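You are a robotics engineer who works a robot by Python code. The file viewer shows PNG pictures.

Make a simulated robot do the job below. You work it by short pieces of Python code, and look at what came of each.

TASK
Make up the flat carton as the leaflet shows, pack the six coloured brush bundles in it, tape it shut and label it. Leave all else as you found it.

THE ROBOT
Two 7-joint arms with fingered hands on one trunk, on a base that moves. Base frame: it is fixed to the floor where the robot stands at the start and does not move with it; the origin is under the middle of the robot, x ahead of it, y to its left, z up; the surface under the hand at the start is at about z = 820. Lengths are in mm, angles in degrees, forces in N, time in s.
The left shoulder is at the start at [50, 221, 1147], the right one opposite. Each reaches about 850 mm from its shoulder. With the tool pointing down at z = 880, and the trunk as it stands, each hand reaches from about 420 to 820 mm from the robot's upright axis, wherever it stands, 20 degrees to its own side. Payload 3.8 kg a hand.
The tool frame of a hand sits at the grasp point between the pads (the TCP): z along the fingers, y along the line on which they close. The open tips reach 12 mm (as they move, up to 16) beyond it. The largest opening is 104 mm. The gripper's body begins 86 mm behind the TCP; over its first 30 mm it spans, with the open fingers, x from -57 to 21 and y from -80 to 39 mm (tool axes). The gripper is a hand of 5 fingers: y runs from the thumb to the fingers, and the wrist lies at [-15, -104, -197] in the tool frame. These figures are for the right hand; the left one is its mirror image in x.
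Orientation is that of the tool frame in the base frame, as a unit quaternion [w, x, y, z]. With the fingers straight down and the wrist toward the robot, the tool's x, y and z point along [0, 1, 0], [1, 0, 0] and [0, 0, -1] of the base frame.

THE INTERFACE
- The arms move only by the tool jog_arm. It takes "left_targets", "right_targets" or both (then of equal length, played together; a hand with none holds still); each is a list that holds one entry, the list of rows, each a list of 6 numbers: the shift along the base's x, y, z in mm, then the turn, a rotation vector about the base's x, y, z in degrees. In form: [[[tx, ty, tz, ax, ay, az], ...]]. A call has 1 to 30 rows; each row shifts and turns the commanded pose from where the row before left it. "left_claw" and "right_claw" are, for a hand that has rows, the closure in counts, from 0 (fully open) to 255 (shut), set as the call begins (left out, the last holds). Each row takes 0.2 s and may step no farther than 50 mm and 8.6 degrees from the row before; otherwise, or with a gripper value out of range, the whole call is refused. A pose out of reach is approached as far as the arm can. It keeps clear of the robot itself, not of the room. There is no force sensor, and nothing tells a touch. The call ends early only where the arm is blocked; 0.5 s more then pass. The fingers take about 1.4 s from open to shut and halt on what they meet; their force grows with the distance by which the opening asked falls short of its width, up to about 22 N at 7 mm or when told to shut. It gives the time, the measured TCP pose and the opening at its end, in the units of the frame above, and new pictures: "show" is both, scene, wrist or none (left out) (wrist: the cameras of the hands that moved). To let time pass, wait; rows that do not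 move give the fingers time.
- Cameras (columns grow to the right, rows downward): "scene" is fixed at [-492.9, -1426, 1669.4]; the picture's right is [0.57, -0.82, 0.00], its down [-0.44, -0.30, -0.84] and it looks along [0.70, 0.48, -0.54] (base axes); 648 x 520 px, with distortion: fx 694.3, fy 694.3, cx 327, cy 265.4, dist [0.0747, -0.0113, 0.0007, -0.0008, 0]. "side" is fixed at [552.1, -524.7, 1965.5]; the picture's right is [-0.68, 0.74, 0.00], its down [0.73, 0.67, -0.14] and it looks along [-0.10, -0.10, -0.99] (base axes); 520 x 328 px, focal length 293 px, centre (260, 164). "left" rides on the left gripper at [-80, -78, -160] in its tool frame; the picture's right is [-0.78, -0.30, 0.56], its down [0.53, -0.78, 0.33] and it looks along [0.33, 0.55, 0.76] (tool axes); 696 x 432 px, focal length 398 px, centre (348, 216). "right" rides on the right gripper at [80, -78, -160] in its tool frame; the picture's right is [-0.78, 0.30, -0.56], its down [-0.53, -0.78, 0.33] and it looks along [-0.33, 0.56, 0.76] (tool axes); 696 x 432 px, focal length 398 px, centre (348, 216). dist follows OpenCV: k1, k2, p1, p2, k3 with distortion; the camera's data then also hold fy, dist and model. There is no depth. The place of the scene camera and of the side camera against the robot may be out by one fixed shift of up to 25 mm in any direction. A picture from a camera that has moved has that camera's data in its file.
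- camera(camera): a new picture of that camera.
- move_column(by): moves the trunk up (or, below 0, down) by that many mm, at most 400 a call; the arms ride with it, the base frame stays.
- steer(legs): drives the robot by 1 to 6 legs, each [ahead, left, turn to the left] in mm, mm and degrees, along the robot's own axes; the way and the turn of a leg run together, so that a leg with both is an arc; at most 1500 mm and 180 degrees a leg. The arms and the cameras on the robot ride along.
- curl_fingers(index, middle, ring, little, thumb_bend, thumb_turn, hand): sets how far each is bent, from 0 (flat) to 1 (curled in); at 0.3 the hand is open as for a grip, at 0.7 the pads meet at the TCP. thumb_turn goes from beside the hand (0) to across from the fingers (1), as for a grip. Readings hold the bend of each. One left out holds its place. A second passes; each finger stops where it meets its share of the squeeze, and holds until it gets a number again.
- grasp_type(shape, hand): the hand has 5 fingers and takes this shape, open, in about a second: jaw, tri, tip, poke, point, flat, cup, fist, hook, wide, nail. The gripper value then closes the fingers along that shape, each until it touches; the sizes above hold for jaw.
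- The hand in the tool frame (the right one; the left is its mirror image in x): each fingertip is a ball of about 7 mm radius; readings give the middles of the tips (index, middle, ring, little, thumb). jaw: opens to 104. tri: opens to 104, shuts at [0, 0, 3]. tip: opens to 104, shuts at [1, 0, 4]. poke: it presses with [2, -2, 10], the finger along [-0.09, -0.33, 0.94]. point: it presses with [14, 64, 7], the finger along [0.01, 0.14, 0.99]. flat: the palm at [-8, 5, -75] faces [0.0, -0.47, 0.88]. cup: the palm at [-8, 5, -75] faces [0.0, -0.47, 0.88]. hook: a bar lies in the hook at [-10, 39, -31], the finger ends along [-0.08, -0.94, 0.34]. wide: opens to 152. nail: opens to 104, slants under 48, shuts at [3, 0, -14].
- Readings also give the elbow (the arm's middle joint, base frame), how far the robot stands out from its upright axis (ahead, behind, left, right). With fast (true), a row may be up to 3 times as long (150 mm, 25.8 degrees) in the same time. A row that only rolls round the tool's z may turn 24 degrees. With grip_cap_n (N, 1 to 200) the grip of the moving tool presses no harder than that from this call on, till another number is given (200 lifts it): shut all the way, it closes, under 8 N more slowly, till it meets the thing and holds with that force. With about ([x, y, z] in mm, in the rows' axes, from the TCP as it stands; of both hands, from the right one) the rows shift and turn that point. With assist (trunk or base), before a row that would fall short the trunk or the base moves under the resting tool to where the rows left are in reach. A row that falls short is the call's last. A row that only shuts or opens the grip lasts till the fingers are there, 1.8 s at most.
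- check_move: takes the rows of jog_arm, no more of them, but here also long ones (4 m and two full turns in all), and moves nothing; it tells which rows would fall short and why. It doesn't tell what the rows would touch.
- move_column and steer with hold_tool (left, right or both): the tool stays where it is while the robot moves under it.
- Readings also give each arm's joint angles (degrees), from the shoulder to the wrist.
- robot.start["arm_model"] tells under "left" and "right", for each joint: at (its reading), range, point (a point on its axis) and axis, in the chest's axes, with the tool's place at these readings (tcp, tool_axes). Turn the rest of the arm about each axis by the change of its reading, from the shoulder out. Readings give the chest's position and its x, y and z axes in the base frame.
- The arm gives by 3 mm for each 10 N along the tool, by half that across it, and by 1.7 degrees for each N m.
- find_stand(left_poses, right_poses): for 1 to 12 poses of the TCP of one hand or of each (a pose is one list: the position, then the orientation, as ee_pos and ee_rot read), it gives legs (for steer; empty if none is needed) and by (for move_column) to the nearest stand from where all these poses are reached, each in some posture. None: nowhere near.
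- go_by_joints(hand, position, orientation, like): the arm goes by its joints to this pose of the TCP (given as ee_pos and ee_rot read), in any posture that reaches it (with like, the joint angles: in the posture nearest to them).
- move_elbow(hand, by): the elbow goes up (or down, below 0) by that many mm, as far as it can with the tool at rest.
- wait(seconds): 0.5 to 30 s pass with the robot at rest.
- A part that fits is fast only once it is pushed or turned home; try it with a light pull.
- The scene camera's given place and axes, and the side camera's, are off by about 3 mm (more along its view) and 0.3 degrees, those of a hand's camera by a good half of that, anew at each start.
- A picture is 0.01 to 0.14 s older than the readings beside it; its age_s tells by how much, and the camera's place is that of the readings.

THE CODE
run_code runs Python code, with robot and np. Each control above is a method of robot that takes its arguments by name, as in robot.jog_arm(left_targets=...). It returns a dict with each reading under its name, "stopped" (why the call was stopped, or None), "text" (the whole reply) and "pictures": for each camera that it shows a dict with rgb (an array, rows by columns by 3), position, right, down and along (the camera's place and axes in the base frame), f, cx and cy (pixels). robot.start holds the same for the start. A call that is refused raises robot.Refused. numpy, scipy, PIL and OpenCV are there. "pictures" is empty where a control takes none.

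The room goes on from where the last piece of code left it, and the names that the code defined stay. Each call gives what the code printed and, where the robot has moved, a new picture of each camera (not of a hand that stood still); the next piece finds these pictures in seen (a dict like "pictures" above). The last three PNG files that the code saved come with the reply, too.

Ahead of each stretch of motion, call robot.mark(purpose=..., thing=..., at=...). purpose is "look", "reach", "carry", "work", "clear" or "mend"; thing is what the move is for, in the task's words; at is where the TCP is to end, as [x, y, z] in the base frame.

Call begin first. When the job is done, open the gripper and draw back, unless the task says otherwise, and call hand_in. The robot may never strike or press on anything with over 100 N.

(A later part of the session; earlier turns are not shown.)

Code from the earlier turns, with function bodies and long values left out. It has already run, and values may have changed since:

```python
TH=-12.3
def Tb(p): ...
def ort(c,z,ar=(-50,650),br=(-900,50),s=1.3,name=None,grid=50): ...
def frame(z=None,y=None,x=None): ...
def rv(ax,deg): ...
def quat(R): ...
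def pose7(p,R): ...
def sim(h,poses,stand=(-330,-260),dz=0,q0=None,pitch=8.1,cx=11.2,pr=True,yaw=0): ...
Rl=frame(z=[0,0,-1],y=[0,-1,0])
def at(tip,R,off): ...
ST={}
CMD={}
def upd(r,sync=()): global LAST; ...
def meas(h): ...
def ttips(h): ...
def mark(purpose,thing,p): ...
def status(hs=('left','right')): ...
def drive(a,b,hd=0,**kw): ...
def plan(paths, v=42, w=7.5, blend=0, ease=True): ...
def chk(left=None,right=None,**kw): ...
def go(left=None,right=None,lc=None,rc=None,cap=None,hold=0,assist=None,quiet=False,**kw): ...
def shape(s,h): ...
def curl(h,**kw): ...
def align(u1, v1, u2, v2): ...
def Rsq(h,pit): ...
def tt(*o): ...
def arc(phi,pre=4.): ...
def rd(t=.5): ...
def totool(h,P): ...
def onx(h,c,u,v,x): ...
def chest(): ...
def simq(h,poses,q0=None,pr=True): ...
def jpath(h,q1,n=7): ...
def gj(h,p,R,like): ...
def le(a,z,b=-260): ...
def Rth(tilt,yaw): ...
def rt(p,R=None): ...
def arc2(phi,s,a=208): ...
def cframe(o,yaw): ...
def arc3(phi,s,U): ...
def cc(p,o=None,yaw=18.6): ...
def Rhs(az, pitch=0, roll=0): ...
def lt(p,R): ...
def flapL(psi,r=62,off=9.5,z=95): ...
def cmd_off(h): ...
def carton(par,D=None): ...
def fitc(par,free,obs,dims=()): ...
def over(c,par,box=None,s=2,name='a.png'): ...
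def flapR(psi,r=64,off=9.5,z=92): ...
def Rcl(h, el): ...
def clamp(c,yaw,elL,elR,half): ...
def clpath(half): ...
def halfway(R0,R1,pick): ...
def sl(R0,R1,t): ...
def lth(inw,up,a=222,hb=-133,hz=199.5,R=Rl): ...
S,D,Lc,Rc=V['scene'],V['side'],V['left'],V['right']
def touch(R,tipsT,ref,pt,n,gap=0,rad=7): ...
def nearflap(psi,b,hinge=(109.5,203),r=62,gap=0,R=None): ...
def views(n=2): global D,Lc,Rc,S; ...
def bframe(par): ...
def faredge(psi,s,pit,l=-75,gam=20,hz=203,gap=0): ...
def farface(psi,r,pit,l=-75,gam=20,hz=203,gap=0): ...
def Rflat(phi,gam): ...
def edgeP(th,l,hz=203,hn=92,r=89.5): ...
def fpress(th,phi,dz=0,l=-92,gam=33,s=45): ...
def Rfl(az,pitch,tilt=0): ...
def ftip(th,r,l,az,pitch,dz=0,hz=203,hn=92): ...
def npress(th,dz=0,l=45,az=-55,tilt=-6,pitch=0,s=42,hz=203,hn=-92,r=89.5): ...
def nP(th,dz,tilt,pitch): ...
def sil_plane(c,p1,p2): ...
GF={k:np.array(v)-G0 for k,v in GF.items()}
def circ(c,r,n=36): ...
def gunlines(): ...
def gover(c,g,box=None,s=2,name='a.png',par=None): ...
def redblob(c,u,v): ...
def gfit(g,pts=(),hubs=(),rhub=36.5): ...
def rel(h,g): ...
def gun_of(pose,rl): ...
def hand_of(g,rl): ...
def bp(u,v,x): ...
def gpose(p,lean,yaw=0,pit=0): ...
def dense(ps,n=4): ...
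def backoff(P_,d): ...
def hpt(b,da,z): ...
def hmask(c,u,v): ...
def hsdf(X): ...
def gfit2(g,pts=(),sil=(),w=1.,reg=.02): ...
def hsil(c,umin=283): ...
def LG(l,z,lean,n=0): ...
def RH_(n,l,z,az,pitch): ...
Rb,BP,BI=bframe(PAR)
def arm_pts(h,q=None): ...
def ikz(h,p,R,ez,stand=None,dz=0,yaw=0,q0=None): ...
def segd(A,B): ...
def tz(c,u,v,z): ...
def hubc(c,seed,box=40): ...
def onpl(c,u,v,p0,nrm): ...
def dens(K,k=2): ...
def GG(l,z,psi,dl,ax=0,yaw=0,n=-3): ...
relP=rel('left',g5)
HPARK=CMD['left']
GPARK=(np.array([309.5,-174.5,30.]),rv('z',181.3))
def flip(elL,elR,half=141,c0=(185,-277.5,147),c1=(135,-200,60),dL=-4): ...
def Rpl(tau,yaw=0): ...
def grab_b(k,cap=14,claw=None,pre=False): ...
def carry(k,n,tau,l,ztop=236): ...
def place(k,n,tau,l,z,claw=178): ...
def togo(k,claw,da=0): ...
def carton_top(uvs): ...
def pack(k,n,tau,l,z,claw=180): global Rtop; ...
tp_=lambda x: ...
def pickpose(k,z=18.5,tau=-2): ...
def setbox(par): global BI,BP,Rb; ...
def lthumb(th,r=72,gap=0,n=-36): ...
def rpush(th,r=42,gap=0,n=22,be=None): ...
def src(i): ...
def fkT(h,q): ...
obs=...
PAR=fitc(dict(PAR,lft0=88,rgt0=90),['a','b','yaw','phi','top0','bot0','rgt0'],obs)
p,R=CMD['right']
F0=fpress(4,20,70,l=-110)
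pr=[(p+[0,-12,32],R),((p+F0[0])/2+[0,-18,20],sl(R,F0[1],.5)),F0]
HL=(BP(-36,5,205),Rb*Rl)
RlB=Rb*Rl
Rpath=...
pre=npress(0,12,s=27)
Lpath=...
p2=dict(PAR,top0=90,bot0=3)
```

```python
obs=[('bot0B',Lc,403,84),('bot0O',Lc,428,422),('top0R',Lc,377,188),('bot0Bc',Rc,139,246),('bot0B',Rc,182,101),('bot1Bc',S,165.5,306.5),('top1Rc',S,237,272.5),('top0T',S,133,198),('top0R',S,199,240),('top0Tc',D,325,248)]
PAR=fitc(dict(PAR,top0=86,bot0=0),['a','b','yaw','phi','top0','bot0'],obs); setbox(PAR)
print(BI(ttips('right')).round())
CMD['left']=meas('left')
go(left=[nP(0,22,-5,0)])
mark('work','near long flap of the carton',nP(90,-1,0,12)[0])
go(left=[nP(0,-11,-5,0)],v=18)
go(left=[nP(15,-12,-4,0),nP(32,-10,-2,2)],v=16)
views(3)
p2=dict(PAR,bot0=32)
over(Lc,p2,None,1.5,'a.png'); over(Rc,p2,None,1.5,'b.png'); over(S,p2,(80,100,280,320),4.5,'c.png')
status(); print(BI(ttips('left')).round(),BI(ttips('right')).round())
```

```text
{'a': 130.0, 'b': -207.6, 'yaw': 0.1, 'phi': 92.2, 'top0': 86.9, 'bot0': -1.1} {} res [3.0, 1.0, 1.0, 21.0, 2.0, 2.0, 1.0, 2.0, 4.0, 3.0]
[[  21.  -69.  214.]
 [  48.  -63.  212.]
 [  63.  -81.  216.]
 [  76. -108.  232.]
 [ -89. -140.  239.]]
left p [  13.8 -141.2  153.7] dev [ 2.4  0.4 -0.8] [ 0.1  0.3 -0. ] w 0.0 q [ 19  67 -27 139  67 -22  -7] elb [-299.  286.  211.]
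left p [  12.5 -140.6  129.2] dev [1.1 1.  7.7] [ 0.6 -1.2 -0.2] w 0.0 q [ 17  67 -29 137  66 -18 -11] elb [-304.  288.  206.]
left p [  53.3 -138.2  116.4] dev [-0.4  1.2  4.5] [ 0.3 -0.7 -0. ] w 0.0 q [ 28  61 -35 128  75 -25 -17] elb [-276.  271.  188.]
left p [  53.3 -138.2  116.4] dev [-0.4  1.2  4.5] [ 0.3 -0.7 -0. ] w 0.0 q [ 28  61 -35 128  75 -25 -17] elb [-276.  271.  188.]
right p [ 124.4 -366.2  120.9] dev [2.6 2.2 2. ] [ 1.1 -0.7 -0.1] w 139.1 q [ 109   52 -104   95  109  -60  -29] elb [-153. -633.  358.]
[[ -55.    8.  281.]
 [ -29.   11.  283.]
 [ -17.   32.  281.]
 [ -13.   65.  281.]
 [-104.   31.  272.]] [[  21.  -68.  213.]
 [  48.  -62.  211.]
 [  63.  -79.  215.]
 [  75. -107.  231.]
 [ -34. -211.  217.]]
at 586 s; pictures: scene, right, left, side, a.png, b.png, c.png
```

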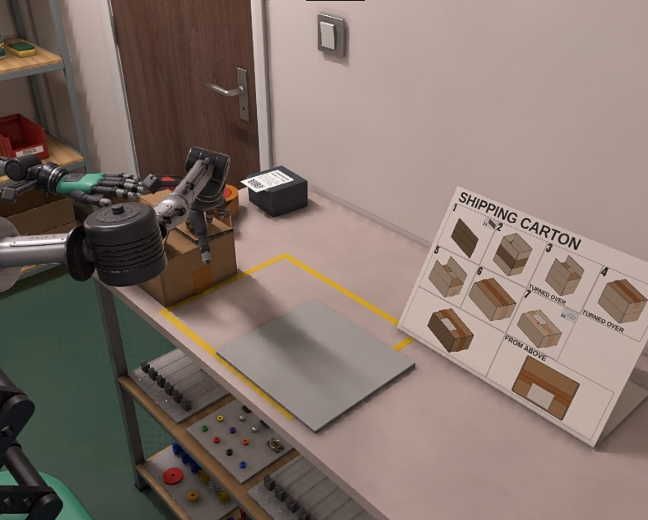

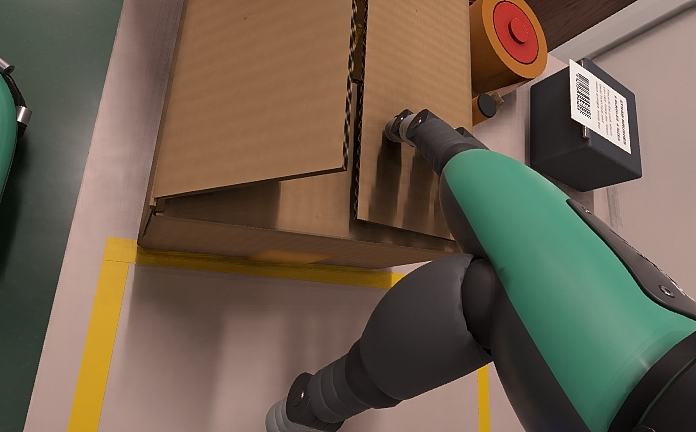

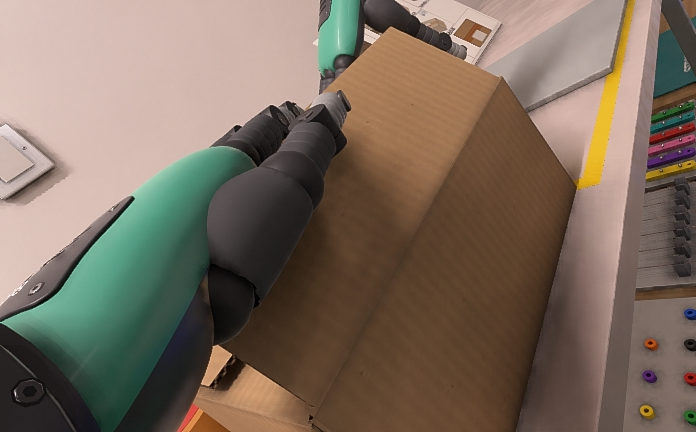

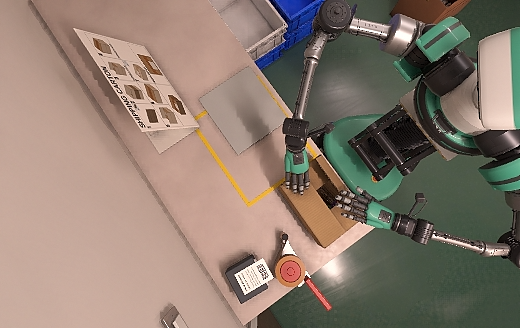

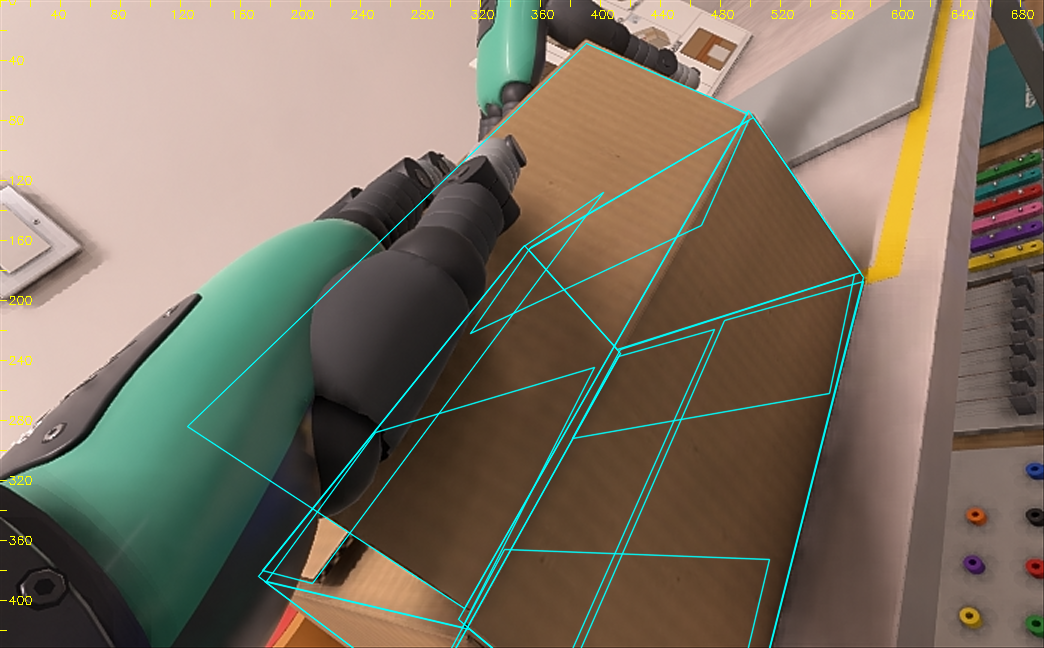

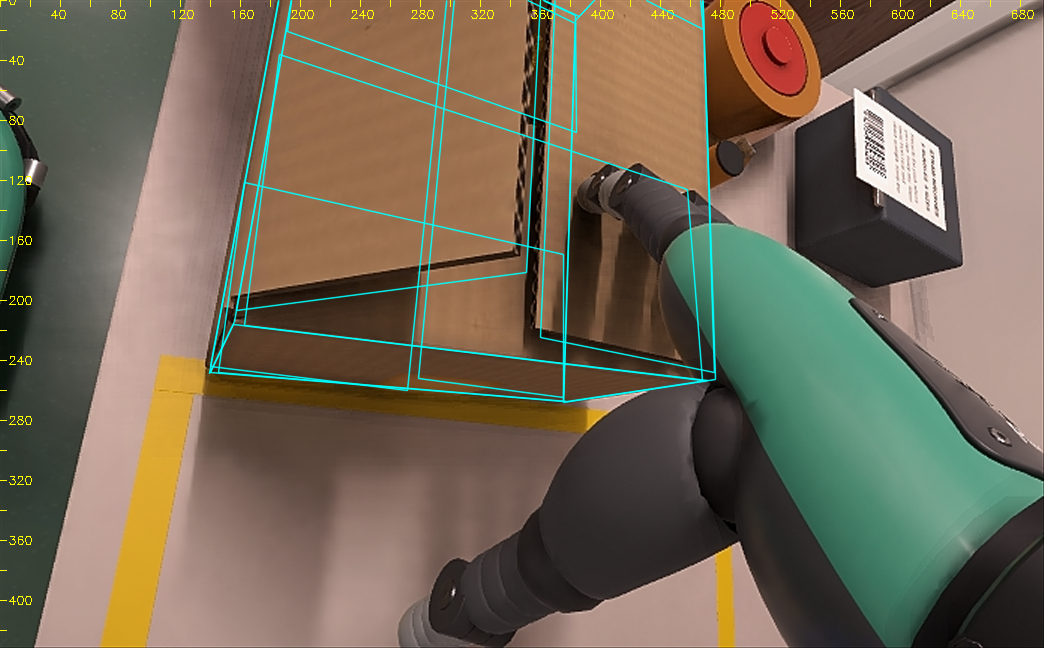

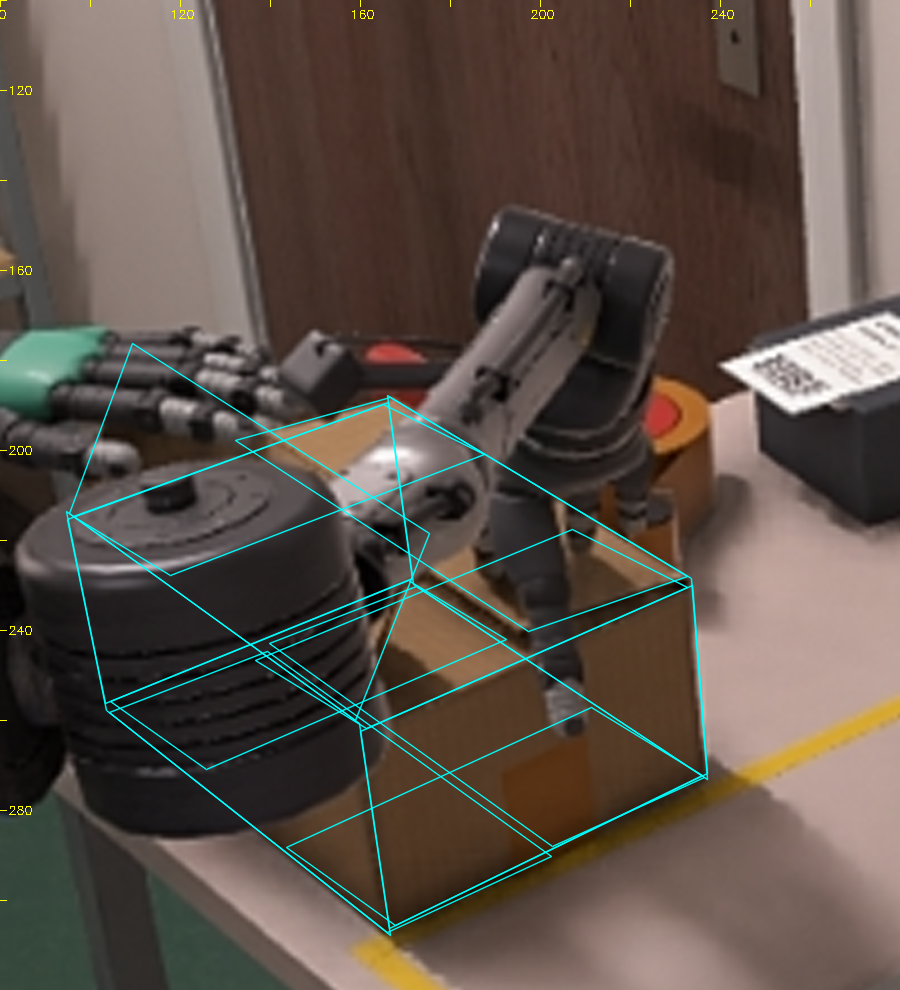

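```python
go(left=[nP(50,-7,0,6),nP(70,-4,0,10),nP(90,-1,0,12)],v=24)
views(3)
PAR.update(top0=90,bot0=90)
over(Lc,PAR,None,1.5,'a.png'); over(Rc,PAR,None,1.5,'b.png'); over(D,PAR,(250,130,400,280),6.5,'c.png')
status(); print(BI(ttips('left')).round(),BI(ttips('right')).round())
```

```text
left p [  87.4 -129.7   58.3] dev [0.3 0.3 3.2] [-0.6 -0.4 -0. ] w 0.0 q [ 35  53 -41 116  75 -36 -20] elb [-245.  244.  166.]
left p [  87.4 -129.7   58.3] dev [0.3 0.3 3.2] [-0.6 -0.4 -0. ] w 0.0 q [ 35  53 -41 116  75 -36 -20] elb [-245.  244.  166.]
right p [ 123.  -368.5  120. ] dev [ 1.3 -0.2  1.1] [ 0.8 -0.5 -0.2] w 137.6 q [ 109   52 -104   95  109  -61  -29] elb [-152. -631.  363.]
[[-11.   7. 215.]
 [ 15.  11. 209.]
 [ 27.  30. 210.]
 [ 32.  63. 210.]
 [-60.  30. 212.]] [[  19.  -71.  211.]
 [  46.  -65.  208.]
 [  61.  -81.  214.]
 [  74. -109.  229.]
 [ -35. -214.  216.]]
at 587 s; pictures: scene, left, side, a.png, b.png, c.png
```

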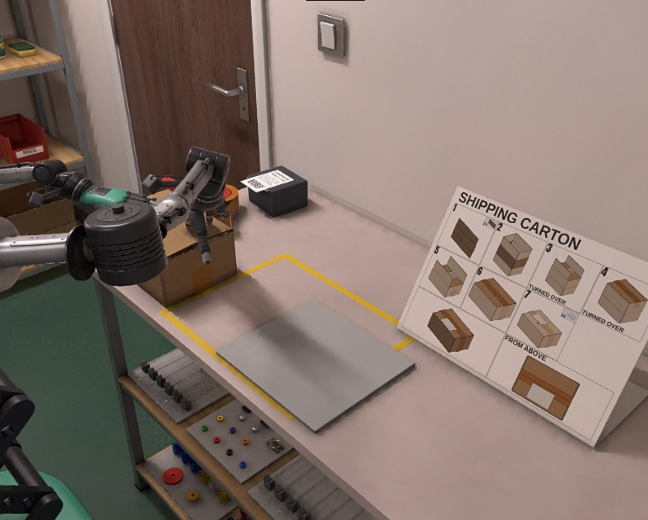

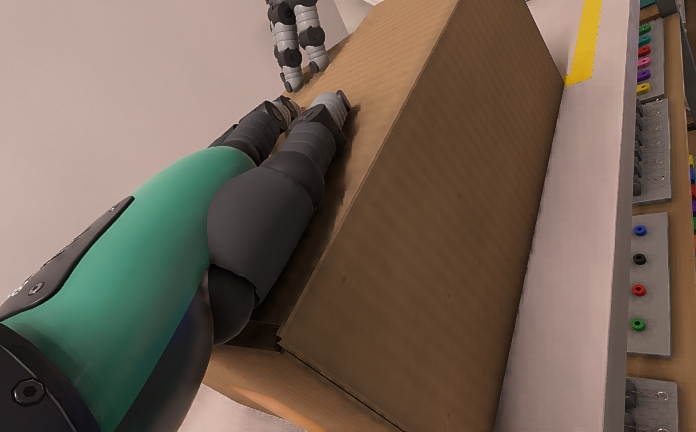

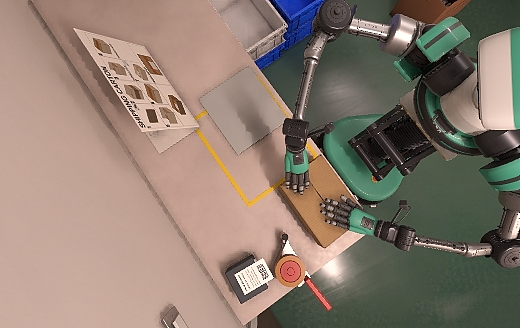

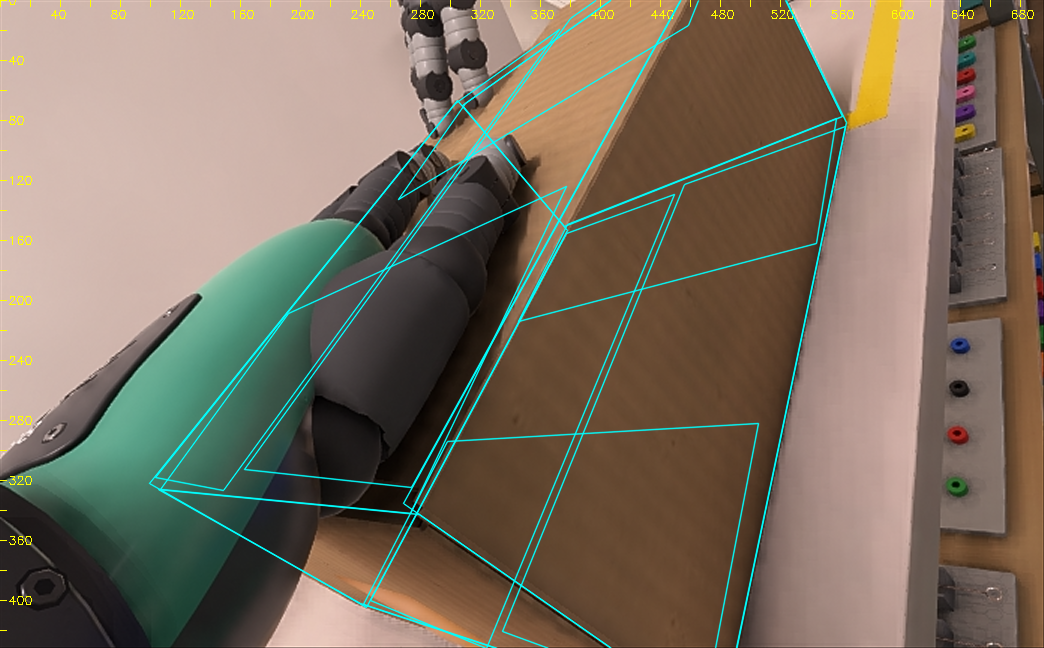

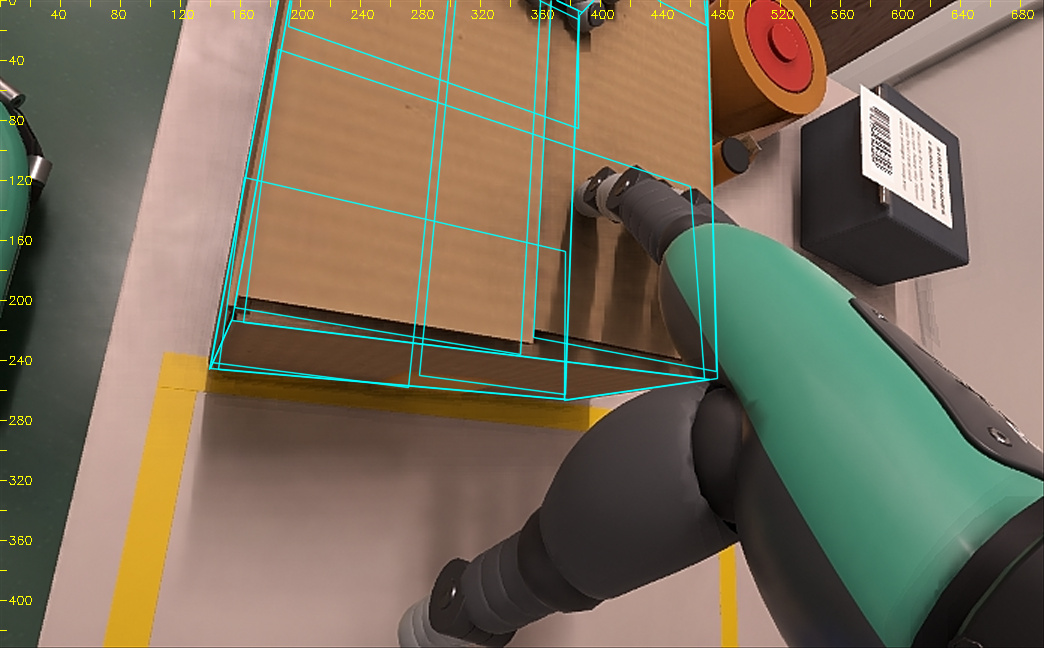

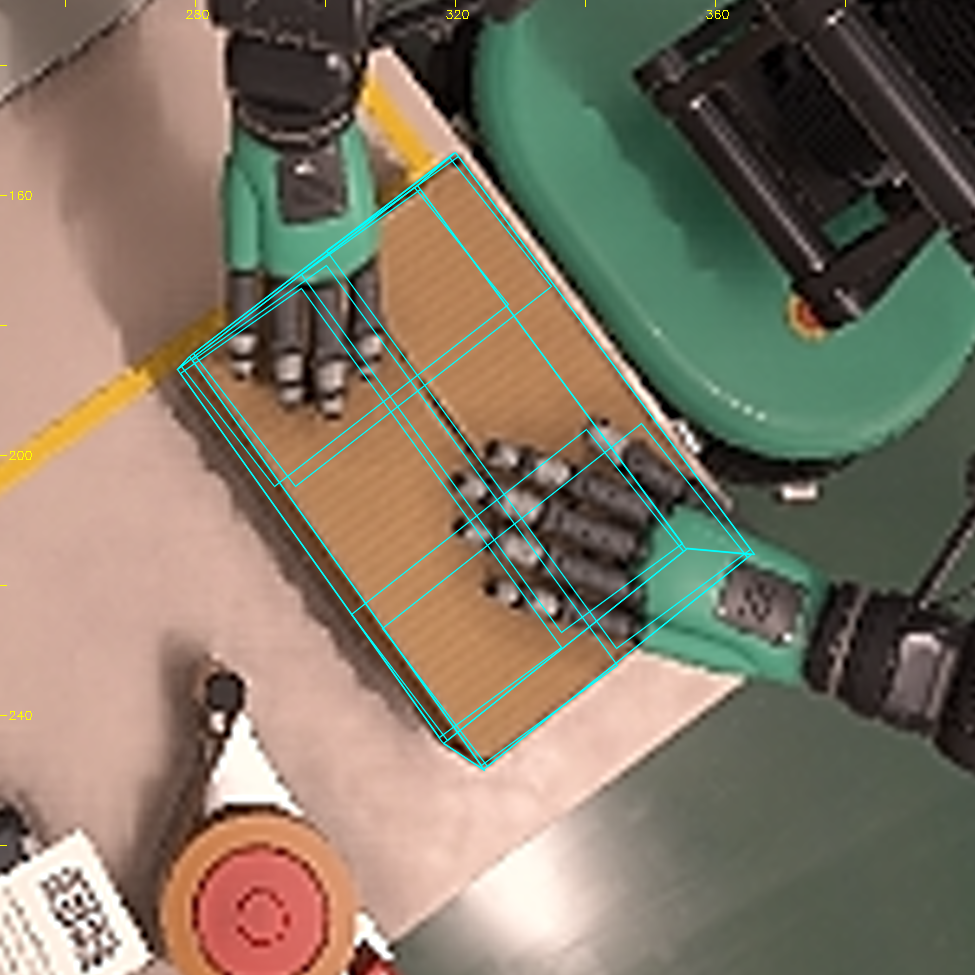

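```python
x,y,t=ST['robot x, y, heading']; print('stand',Tb([x,y,0]),t-TH,chest()[0],chest()[1].as_euler('zyx',degrees=True))
def GN(l,z,psi,dl=0,ax=0,yaw=0,n=0,rl=None):
    u=lambda a: np.array([np.sin(np.radians(a)),np.cos(np.radians(a))])
    q=np.array([l,z])+234.2*(u(psi)-u(psi-dl))-ax*u(psi)
    return hand_of((BP(n,q[0],q[1]),Rb*gpose([0,0,0],psi-dl,yaw)[1]),relP if rl is None else rl)
print('old vs new',GG(-146.5,186,-62,8.1)[0],GN(-146.5,186,-62,8.1,n=-3)[0],np.degrees((GG(-146.5,186,-62,8.1)[1]*GN(-146.5,186,-62,8.1)[1].inv()).as_rotvec()))
qg=[82,24,-88,43,59,-55,-148]
for st,dz in[((-404,-196),0),((-404,-196),-87),((-370,-196),0),((-370,-196),-87),((-350,-230),0)]:
    q,e,P=ikz('left',*HPARK,230+dz,st,dz,q0=qg); print('grip',st,dz,q.round(),round(e,1),P[3].round())
HR=RH_(39,62,204,25,11)
for st,dz in[((-410,-362),0),((-410,-362),-87),((-380,-362),0)]:
    print(st,dz)
    RR=[]
    for ez in(165+dz,100+dz):
        q,e,P=ikz('right',*HR,ez,st,dz,q0=[51,34,-70,120,0,-63,61]); RR.append(P); print('  R',q.round(),round(e,1),P[3].round(),P[5].round())
    q=np.array([120,10,-90,90,60,-60,120.])
    for k,ez in[((-160,143,-62,0),400),((-146.5,143,-58,8),400),((-146.5,186,-58,8),400),((-146.5,203,-25,8),400),((-137,215.5,27,7),330),((-52,217,19,6),300),((100,216,27,6),220),((143.5,205.5,106,4),120),((143,122,88,-3.5),100),((139,131,32,-3),150)]:
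        q,e,P=ikz('left',*GN(*k),ez+dz/2,st,dz,q0=q); print('  L',k,q.round().astype(int),round(e),'elb',P[3].round(),'wr',P[5].round(),'d',[round(segd(P,x)) for x in RR])
```

```text
stand [-404.  -195.5 -820. ] 0.0 [-392.  -196.   334.1] [-0.  8. -0.]
old vs new [ 158.5 -598.8  161.5] [ 158.8 -602.2  131.4] [-5.3 -0.9  2.6]
grip (-404, -196) 0 [  83.    5.  -90.   11.   70.  -49. -164.] 7.9 [-69.  23. 253.]
grip (-404, -196) -87 [  77.    5.  -20.   29.    6.  -69. -171.] 0.0 [-71.  39. 161.]
grip (-370, -196) 0 [  76.   21.  -73.   43.   46.  -60. -150.] 0.0 [-54. 104. 230.]
grip (-370, -196) -87 [  74.   22.  -51.   53.   34.  -75. -156.] 0.0 [-57. 113. 143.]
grip (-350, -230) 0 [  74.   30.  -74.   54.   48.  -60. -148.] 0.0 [-51. 114. 230.]
(-410, -362) 0
  R [ 63.   7. -83.  97.  -1. -68.  70.] 0.0 [-115. -588.  165.] [ -71. -262.  184.]
  R [ 44.   1. -66.  97. -12. -66.  51.] 0.0 [-176. -563.  100.] [ -71. -262.  184.]
  L (-160, 143, -62, 0) [ 115  -22 -135   74   29  -48  159] 0 elb [-102. -270.  387.] wr [  -9. -518.  190.] d [86, 149]
  L (-146.5, 143, -58, 8) [ 117  -16 -131   80   29  -50  151] 0 elb [ -93. -243.  400.] wr [  -9. -498.  208.] d [91, 153]
  L (-146.5, 186, -58, 8) [ 115   -9 -121   83   30  -53  139] 0 elb [ -83. -213.  400.] wr [  -9. -498.  251.] d [119, 175]
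  L (-146.5, 203, -25, 8) [ 114   18 -107  104    9  -52  162] 0 elb [-81. -80. 400.] wr [  -9. -392.  322.] d [166, 174]
  L (-137, 215.5, 27, 7) [ 42  37 -36 121 -21 -29 171] 0 elb [-201.   20.  141.] wr [ -10. -207.  284.] d [121, 121]
  L (-52, 217, 19, 6) [ 45  52 -35 123 -12 -25 171] 0 elb [-223.   79.  189.] wr [ -10. -145.  303.] d [173, 173]
  L (100, 216, 27, 6) [ 14  68  -1 113  63   7 115] 0 elb [-318.  128.  220.] wr [-10.  30. 284.] d [295, 295]
  L (143.5, 205.5, 106, 4) [ 21  60 -38  75  90  56 171] 6 elb [-299.  103.  177.] wr [-11. 107.  18.] d [343, 343]
  L (143, 122, 88, -3.5) [ 34  62 -59  67  89  65 171] 4 elb [-275.  105.  193.] wr [-11. 125.  -2.] d [343, 343]
  L (139, 131, 32, -3) [  5  52   5 103  20  19 157] 0 elb [-337.   90.  150.] wr [-10.  72. 183.] d [309, 309]
(-410, -362) -87
  R [ 62.   3. -70. 103.   3. -77.  57.] 0.0 [-116. -571.   78.] [ -71. -262.  184.]
  R [ 41.  -8. -54. 103. -11. -75.  35.] 0.0 [-187. -519.   13.] [ -71. -262.  184.]
  L (-160, 143, -62, 0) [ 127  -18 -128   79   39  -46  151] 0 elb [-112. -253.  356.] wr [  -9. -518.  190.] d [126, 151]
  L (-146.5, 143, -58, 8) [ 125  -10 -122   84   39  -50  140] 0 elb [ -99. -218.  357.] wr [  -9. -498.  208.] d [132, 142]
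  L (-146.5, 186, -58, 8) [ 124   -6 -114   85   41  -53  129] 0 elb [ -94. -197.  357.] wr [  -9. -498.  251.] d [151, 151]
  L (-146.5, 203, -25, 8) [ 123   19 -102  102   24  -49  154] 0 elb [-96. -76. 356.] wr [  -9. -392.  322.] d [160, 160]
  L (-137, 215.5, 27, 7) [ 62  42 -43 121  -6 -38 171] 0 elb [-159.   40.  126.] wr [ -10. -207.  284.] d [122, 122]
  L (-52, 217, 19, 6) [ 69  58 -47 122   4 -30 171] 0 elb [-197.   95.  176.] wr [ -10. -145.  303.] d [173, 173]
  L (100, 216, 27, 6) [ 29  74  -6 114  17  -2 171] 0 elb [-301.  138.  173.] wr [-10.  29. 284.] d [295, 295]
  L (143.5, 205.5, 106, 4) [  6  56  -6  88  86  38 163] 0 elb [-334.  100.   76.] wr [-10. 113.  15.] d [317, 317]
  L (143, 122, 88, -3.5) [  7  51  -3  83  64  36 170] 0 elb [-331.   85.   57.] wr [-10. 129.  -4.] d [317, 317]
  L (139, 131, 32, -3) [  9  62   8 108  35  10 152] 0 elb [-327.  117.  106.] wr [-10.  72. 183.] d [309, 309]
(-380, -362) 0
  R [ 64.   7. -86. 102.  -3. -73.  73.] 0.0 [ -86. -591.  165.] [ -71. -262.  184.]
  R [ 45.   3. -70. 102. -13. -70.  55.] 0.0 [-146. -572.  100.] [ -71. -262.  184.]
  L (-160, 143, -62, 0) [ 118  -22 -133   80   29  -53  161] 0 elb [ -75. -271.  398.] wr [  -9. -518.  190.] d [67, 135]
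  L (-146.5, 143, -58, 8) [ 116  -14 -127   86   28  -56  150] 0 elb [ -60. -235.  400.] wr [  -9. -498.  208.] d [74, 140]
  L (-146.5, 186, -58, 8) [ 115   -8 -118   89   29  -59  140] 0 elb [ -51. -207.  400.] wr [  -9. -498.  251.] d [107, 170]
  L (-146.5, 203, -25, 8) [ 114   19 -106  110    9  -57  162] 0 elb [-52. -75. 400.] wr [  -9. -392.  322.] d [162, 176]
  L (-137, 215.5, 27, 7) [ 39  39 -35 128 -22 -33 171] 0 elb [-186.   30.  138.] wr [ -10. -207.  284.] d [121, 121]
  L (-52, 217, 19, 6) [ 39  55 -31 129 -12 -27 171] 0 elb [-212.   87.  187.] wr [ -10. -145.  303.] d [173, 173]
  L (100, 216, 27, 6) [ -1  68  13 120  68   7 110] 0 elb [-317.  131.  220.] wr [-10.  30. 284.] d [295, 295]
  L (143.5, 205.5, 106, 4) [ 11  63 -31  81  89  58 171] 3 elb [-294.  111.  183.] wr [-10. 110.  17.] d [319, 319]
  L (143, 122, 88, -3.5) [ 18  63 -40  73  82  62 171] 0 elb [-280.  109.  184.] wr [-10. 129.  -4.] d [319, 319]
  L (139, 131, 32, -3) [ -4  52  12 109  21  19 156] 0 elb [-337.   91.  150.] wr [-10.  72. 183.] d [309, 309]
at 587 s; pictures: none, as the robot has not moved
```

```python
print({k:v for k,v in ST.items() if 'out' in k or 'stand' in k or 'column' in k or 'trunk' in k})
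b1=backoff(HPARK,108); b1=(b1[0]+[0,8,0],b1[1])
WL=(np.array([235,95,110+87.]),HPARK[1])
qa=np.array(ST['left_joint angles']); qb,e,P=ikz('left',*WL,290,q0=[84,39,-88,77,52,-67,-132]); print(qb.round(),e)
Rs=[fkT('left',qa+(qb-qa)*t)[1] for t in(.3,.65)]
l0=CMD['left']; r0=CMD['right']
PL=[(l0[0]+[0,8,45],l0[1]),(l0[0]+[2,45,90],l0[1]),(np.array([120,5,190.]),Rs[0]),(np.array([175,65,205.]),Rs[1]),WL]
WR=RH_(15,45,305,25,11)
PR=[(r0[0]+[0,0,30],r0[1]),(r0[0]+[0,0,75],sl(r0[1],WR[1],.05)),((r0[0]*.75+WR[0]*.25)+[0,0,95],sl(r0[1],WR[1],.35)),((r0[0]*.35+WR[0]*.65)+[0,0,60],sl(r0[1],WR[1],.7)),WR]
rows,poses=plan({'left':PL,'right':PR},blend=1)
FTL=np.array(ST['left_fingertips']); FTR=np.array(ST['right_fingertips'])
for (p,R),(p2,R2) in list(zip(poses['left'],poses['right']))[::2]:
    print('L',BI(p+R.apply(FTL[[1,3,4]])).round().tolist(),'R',BI(p2+R2.apply(FTR[[1,4]])).round().tolist())
chk(PL,PR,blend=1); print(FTR)
```

```text
{'trunk travel left (down, up)': [-226.0, 231.0], 'stands out': [617.0, 391.0, 522.0, 507.0], "left joints allow a turn about the tool's z of": [180.0, -130.0], "right joints allow a turn about the tool's z of": [200.0, -130.0]}
[  84.   51.  -65.   97.   55.  -91. -139.] 4.135037219464486e-12
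L [[15.0, 13.0, 225.0], [33.0, 66.0, 226.0], [-60.0, 33.0, 228.0]] R [[44.0, -65.0, 219.0], [-36.0, -213.0, 229.0]]
L [[16.0, 48.0, 286.0], [34.0, 100.0, 289.0], [-59.0, 69.0, 289.0]] R [[47.0, -65.0, 275.0], [-39.0, -211.0, 280.0]]
L [[10.0, 65.0, 301.0], [33.0, 114.0, 314.0], [-62.0, 93.0, 299.0]] R [[49.0, -57.0, 299.0], [-46.0, -198.0, 294.0]]
L [[2.0, 79.0, 301.0], [28.0, 122.0, 326.0], [-66.0, 116.0, 297.0]] R [[49.0, -48.0, 314.0], [-54.0, -182.0, 299.0]]
L [[-5.0, 98.0, 298.0], [22.0, 132.0, 333.0], [-67.0, 144.0, 293.0]] R [[49.0, -40.0, 329.0], [-61.0, -166.0, 304.0]]
L [[-7.0, 115.0, 284.0], [20.0, 138.0, 327.0], [-63.0, 169.0, 284.0]] R [[47.0, -28.0, 335.0], [-70.0, -145.0, 300.0]]
L [[-6.0, 135.0, 266.0], [19.0, 145.0, 314.0], [-54.0, 196.0, 273.0]] R [[44.0, -16.0, 335.0], [-79.0, -123.0, 290.0]]
L [[-3.0, 161.0, 248.0], [19.0, 158.0, 299.0], [-43.0, 226.0, 264.0]] R [[40.0, -3.0, 336.0], [-88.0, -99.0, 280.0]]
L [[4.0, 192.0, 231.0], [21.0, 176.0, 281.0], [-29.0, 257.0, 258.0]] R [[35.0, 9.0, 335.0], [-96.0, -76.0, 270.0]]
L [[12.0, 223.0, 214.0], [26.0, 194.0, 260.0], [-11.0, 285.0, 254.0]] R [[30.0, 20.0, 327.0], [-103.0, -53.0, 253.0]]
L [[24.0, 257.0, 202.0], [33.0, 218.0, 240.0], [8.0, 312.0, 255.0]] R [[24.0, 32.0, 318.0], [-111.0, -29.0, 235.0]]
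L [[39.0, 293.0, 195.0], [43.0, 246.0, 224.0], [31.0, 337.0, 258.0]] R [[17.0, 43.0, 308.0], [-117.0, -6.0, 217.0]]
24 rows: every row is in reach
left fingertips at the last pose, as now bent (base frame): [[506.0, -60.0, 940.0], [507.0, -80.0, 926.0], [503.0, -104.0, 932.0], [498.0, -130.0, 952.0], [508.0, -40.0, 992.0]]
right fingertips at the last pose, as now bent (base frame): [[406.0, -309.0, 1030.0], [426.0, -328.0, 1039.0], [419.0, -351.0, 1037.0], [400.0, -379.0, 1038.0], [284.0, -343.0, 945.0]]
[[ 11.4  90.7 -20.5]
 [-10.8 107.1 -20.7]
 [-31.7  97.4 -24.2]
 [-54.4  74.9 -36.2]
 [  4.7 -60.    1.4]]
at 587 s; pictures: scene, side
```

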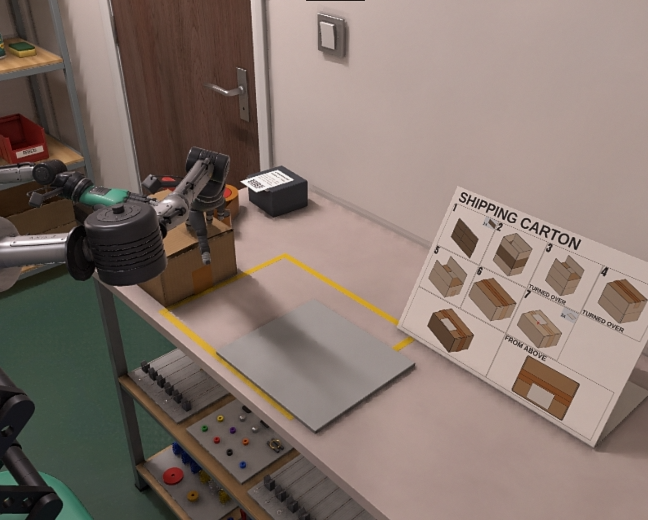

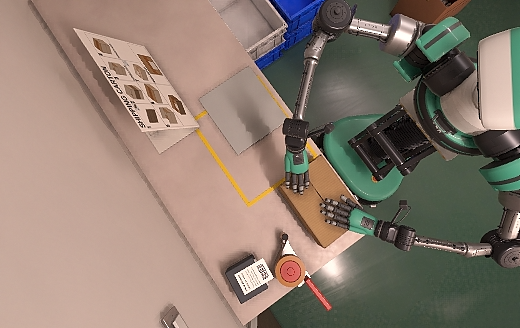

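```python
PL=[(l0[0]+[0,8,48],l0[1]),(l0[0]+[2,50,98],l0[1]),(np.array([120,15,208.]),Rs[0]),(np.array([175,72,215.]),Rs[1]),WL]
WR=RH_(15,45,395,25,11)
PR=[(r0[0]+[0,0,32],r0[1]),(r0[0]+[0,0,80],sl(r0[1],WR[1],.05)),((r0[0]*.75+WR[0]*.25)+[0,0,85],sl(r0[1],WR[1],.35)),((r0[0]*.35+WR[0]*.65)+[0,0,45],sl(r0[1],WR[1],.7)),WR]
chk(PL,PR,blend=1)
mark('reach','tape gun',HPARK[0])
go(PL,PR,blend=1)
shape('flat','right'); shape('jaw','left')
views(2); over(S,dict(PAR,top0=50,bot0=50),(80,100,280,320),4.5,'c.png')
print(ST['right_bend'],BI(ttips('right')).round())
```

```text
24 rows: every row is in reach
left fingertips at the last pose, as now bent (base frame): [[506.0, -60.0, 940.0], [507.0, -80.0, 926.0], [503.0, -103.0, 932.0], [498.0, -130.0, 952.0], [508.0, -40.0, 991.0]]
right fingertips at the last pose, as now bent (base frame): [[406.0, -309.0, 1121.0], [425.0, -328.0, 1129.0], [419.0, -351.0, 1127.0], [400.0, -379.0, 1128.0], [284.0, -343.0, 1035.0]]
left p [235.5  95.7 196.2] dev [ 0.5  0.7 -0.8] [ 0.1 -0.1 -0.2] w 0.0 q [  80   50  -60   98   53  -93 -140] elb [-147.  232.  274.]
right p [  60.8 -189.5  243.6] dev [-0.7 -0.   0.1] [-0.1  0.1  0. ] w 137.0 q [ 121   45 -101  135   43  -62   83] elb [-140. -604.  409.]
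right flat [0.01, 0.0, 0.0, 0.01, 0.33, 0.07] [[12.0, 96.6, -24.2], [-10.8, 106.8, -20.3], [-31.7, 97.4, -24.2], [-54.4, 74.9, -36.2], [46.8, 53.4, -45.6]]
left jaw [0.29, 0.28, 0.27, 0.26, 0.32, 0.91] [[-6.1, 60.7, 2.5], [10.8, 63.3, 3.0], [28.5, 64.0, -0.9], [43.8, 58.8, -21.5], [-9.5, -51.3, 4.1]]
[0.01, 0.0, 0.0, 0.01, 0.32, 0.0] [[ -5.  61. 394.]
 [ 15.  45. 395.]
 [ 14.  22. 395.]
 [  1.  -9. 396.]
 [-60.  70. 397.]]
at 594 s; pictures: scene, right, left, side, c.png
```

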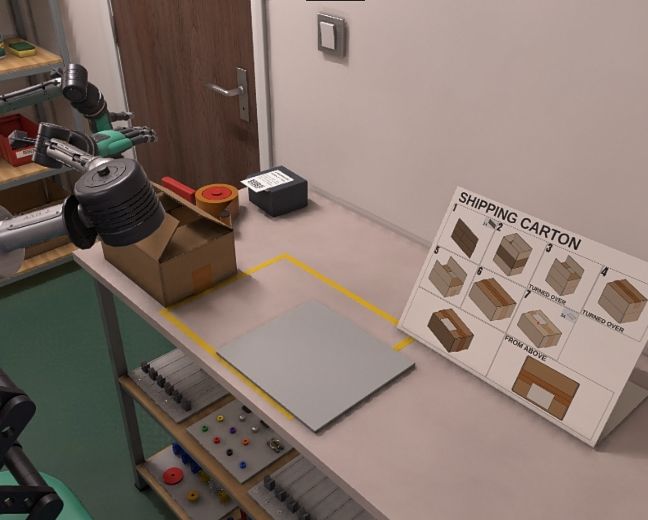

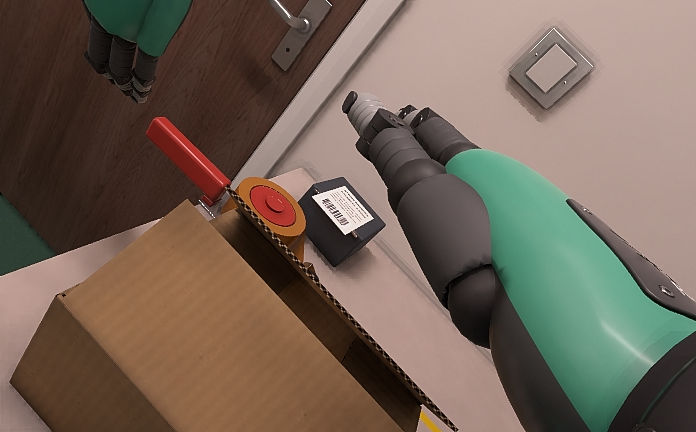

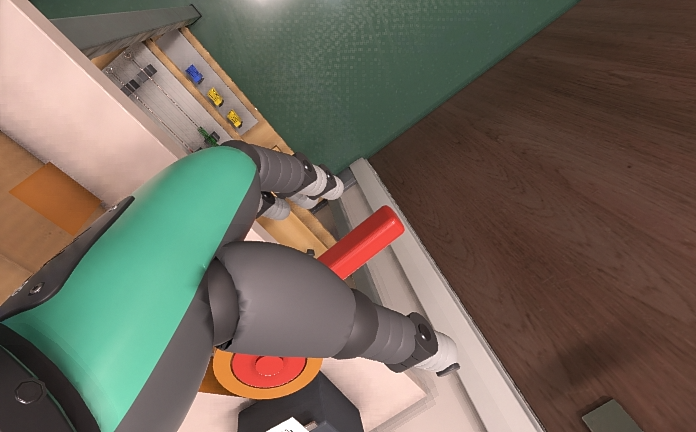

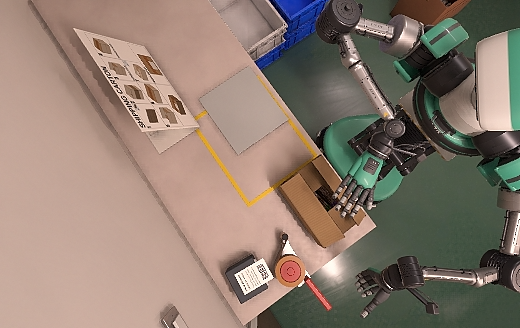

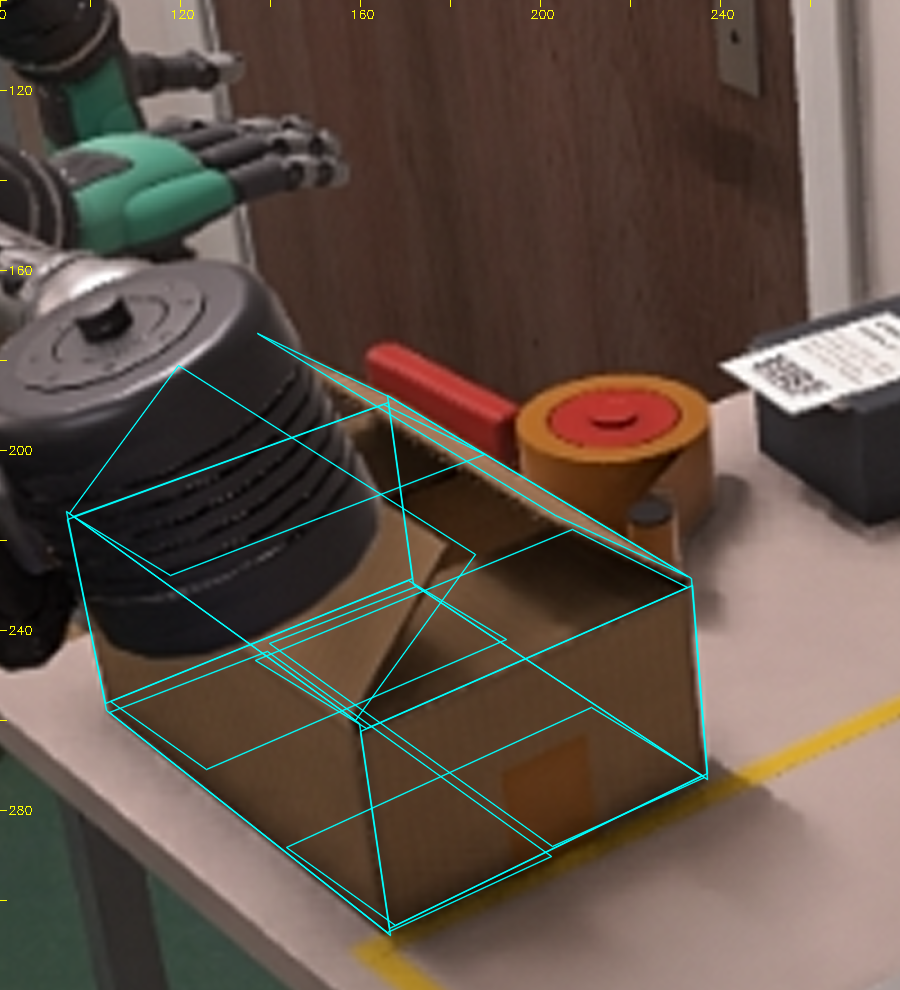

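```python
r=upd(robot.move_column(by=-87),('left','right')); print(r['text'][:200]); status()
print(chest()[0],chest()[1].as_euler('zyx',degrees=True),ST['stands out'])
Rp2=[RH_(38,60,292,25,11),RH_(40,62,262,25,11),RH_(39,62,204,25,11)]
l0=CMD['left']
Lp=[(l0[0]*.6+b1[0]*.4+[0,4,0],b1[1]),(l0[0]*.25+b1[0]*.75+[0,6,0],b1[1]),b1]
chk(Lp,Rp2,blend=.6,v=26); chk(left=Lp+[HPARK])
```

```text
time_s: 596.0
left_ee_pos: [566.4, -95.4, 931.3]
left_ee_rot: [0.415, -0.509, 0.662, -0.361]
left_gripper_width: 96.2
left_shape: jaw
left_bend: [0.31, 0.3, 0.3, 0.31, 0.35, 0.97]
left_fingertips: [[-
left p [235.7  94.5 111.3] dev [0. 0. 0.] [0. 0. 0.] w 96.2 q [  79   52  -50  106   50  -99 -140] elb [-128.  239.  160.]
right p [  62.1 -190.1  157.8] dev [0. 0. 0.] [0. 0. 0.] w 95.8 q [ 83  38 -58 140  34 -87  60] elb [ -85. -578.  151.]
[-357.1 -197.6  239.7] [-0. 15.  0.] [673.0, 391.0, 515.0, 448.0]
6 rows: every row is in reach
left fingertips at the last pose, as now bent (base frame): [[600.0, -115.0, 806.0], [597.0, -131.0, 801.0], [591.0, -147.0, 799.0], [573.0, -162.0, 807.0], [642.0, -145.0, 910.0]]
right fingertips at the last pose, as now bent (base frame): [[435.0, -296.0, 934.0], [452.0, -316.0, 935.0], [446.0, -339.0, 934.0], [426.0, -366.0, 936.0], [385.0, -277.0, 938.0]]
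6 rows: every row is in reach
left fingertips at the last pose, as now bent (base frame): [[697.0, -129.0, 763.0], [694.0, -145.0, 758.0], [688.0, -161.0, 756.0], [670.0, -175.0, 763.0], [739.0, -159.0, 867.0]]
at 596 s; pictures: scene, right, left, side
```

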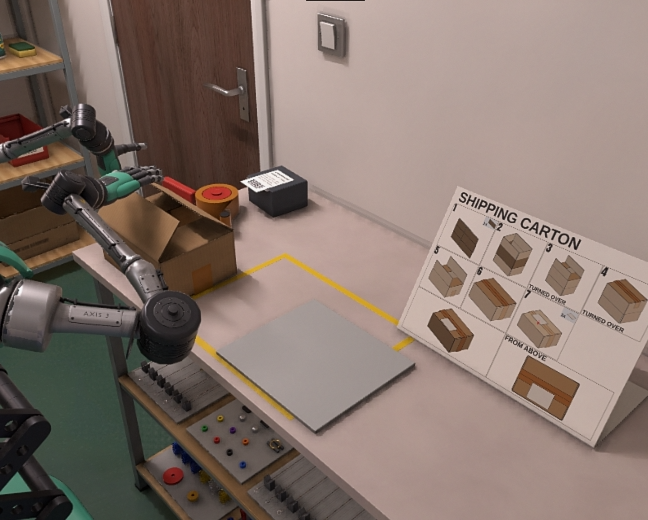

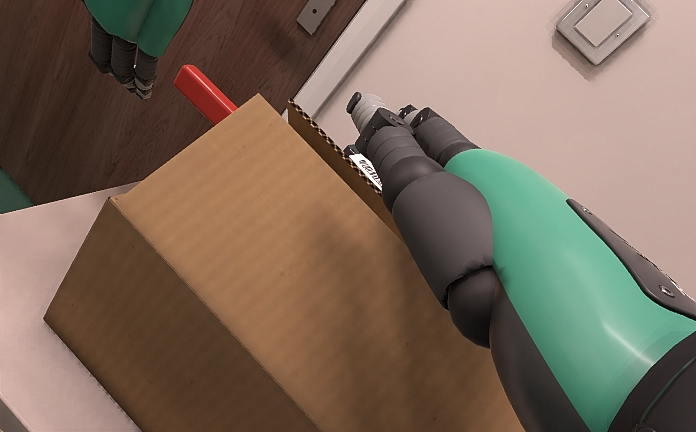

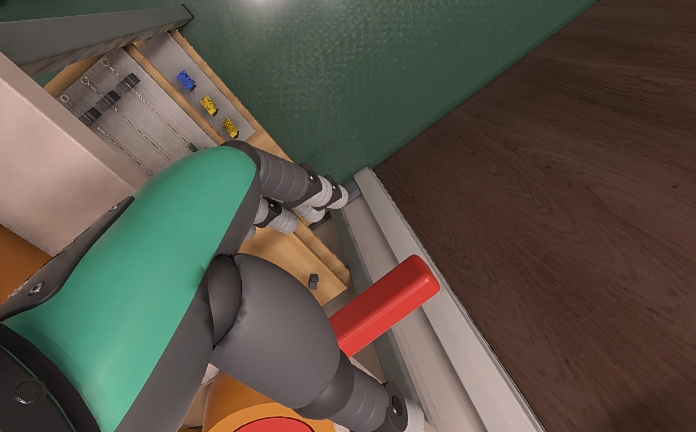

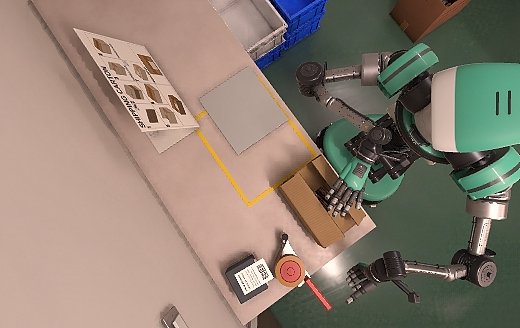

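```python
views(2)
obs=[('bot0Oc',Rc,110,196),('bot1Oc',Rc,44,318),('bot0O',Rc,259,94),('top0T',Rc,289,100),('bot1Bc',S,165.5,306.5),('top1Rc',S,237,272.5),('bot0B',S,179.3,221),('top0Tc',D,325,248)]
PAR=fitc(dict(PAR,top0=52,bot0=45),['a','b','yaw','phi','top0','bot0'],obs); setbox(PAR)
Rp2=[RH_(38,60,292,25,11),RH_(40,62,262,25,11),RH_(39,62,204,25,11)]
_=simq('right',Rp2)
mark('work','top long flaps of the carton',Rp2[-1][0])
go(Lp,Rp2,blend=.6,v=26)
PAR.update(top0=90,bot0=90)
views(3); print(ST['right_bend'],BI(ttips('right')).round())
gover(Lc,GPARK,None,1.6,'a.png'); gover(D,GPARK,(230,140,400,328),5.5,'b.png',PAR); over(Rc,PAR,None,1.5,'c.png')
print(GF)
```

```text
{'a': 129.5, 'b': -207.0, 'yaw': 0.1, 'phi': 91.5, 'top0': 50.8, 'bot0': 41.9} {} res [1.0, 1.0, 4.0, 2.0, 1.0, 2.0, 3.0, 4.0]
r [  84. -174.  140.] q [ 91  39 -69 135  33 -80  66] err 0 0 elb [ -79. -580.  180.] wr [ -73. -264.  272.]
r [  86. -172.  110.] q [ 88  39 -73 135  27 -77  67] err 0 0 elb [ -83. -582.  167.] wr [ -71. -262.  242.]
r [  85. -172.   52.] q [ 82  41 -79 135  17 -73  70] err 0 0 elb [ -96. -587.  140.] wr [ -72. -262.  184.]
left p [292.7  68.3  38.1] dev [-1.   0.1 -2.3] [-0.1  0.2  0.2] w 96.2 q [  78   41  -56   90   42  -90 -141] elb [-102.  196.  135.]
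right p [  86.5 -170.5   57.1] dev [1.6 1.4 4.6] [ 0.4 -0.8 -0.2] w 0.1 q [ 71  38 -69 135  14 -76  62] elb [-106. -578.  103.]
[0.0, 0.0, 0.0, 0.0, 0.32, 0.0] [[ 21.  80. 210.]
 [ 39.  64. 210.]
 [ 41.  39. 211.]
 [ 26.   8. 210.]
 [-32.  86. 213.]]
{'knob': array([ -56.3, -106.4,   28.5]), 'plate': array([ -67.9, -182.3,  -25.9]), 'neck': array([ -44. , -178.9,  -10.8]), 'roller': array([ 0. ,  0. , 24.8]), 'btop': array([-25.5, -12.6,  25.1]), 'bbot': array([-25.3, -12.8, -23.7]), 'broot': array([-14.8, -19.2,  24.1]), 'hend': array([ -23.9, -296.6,    1. ])}
at 604 s; pictures: scene, right, left, side, a.png, b.png, c.png
```

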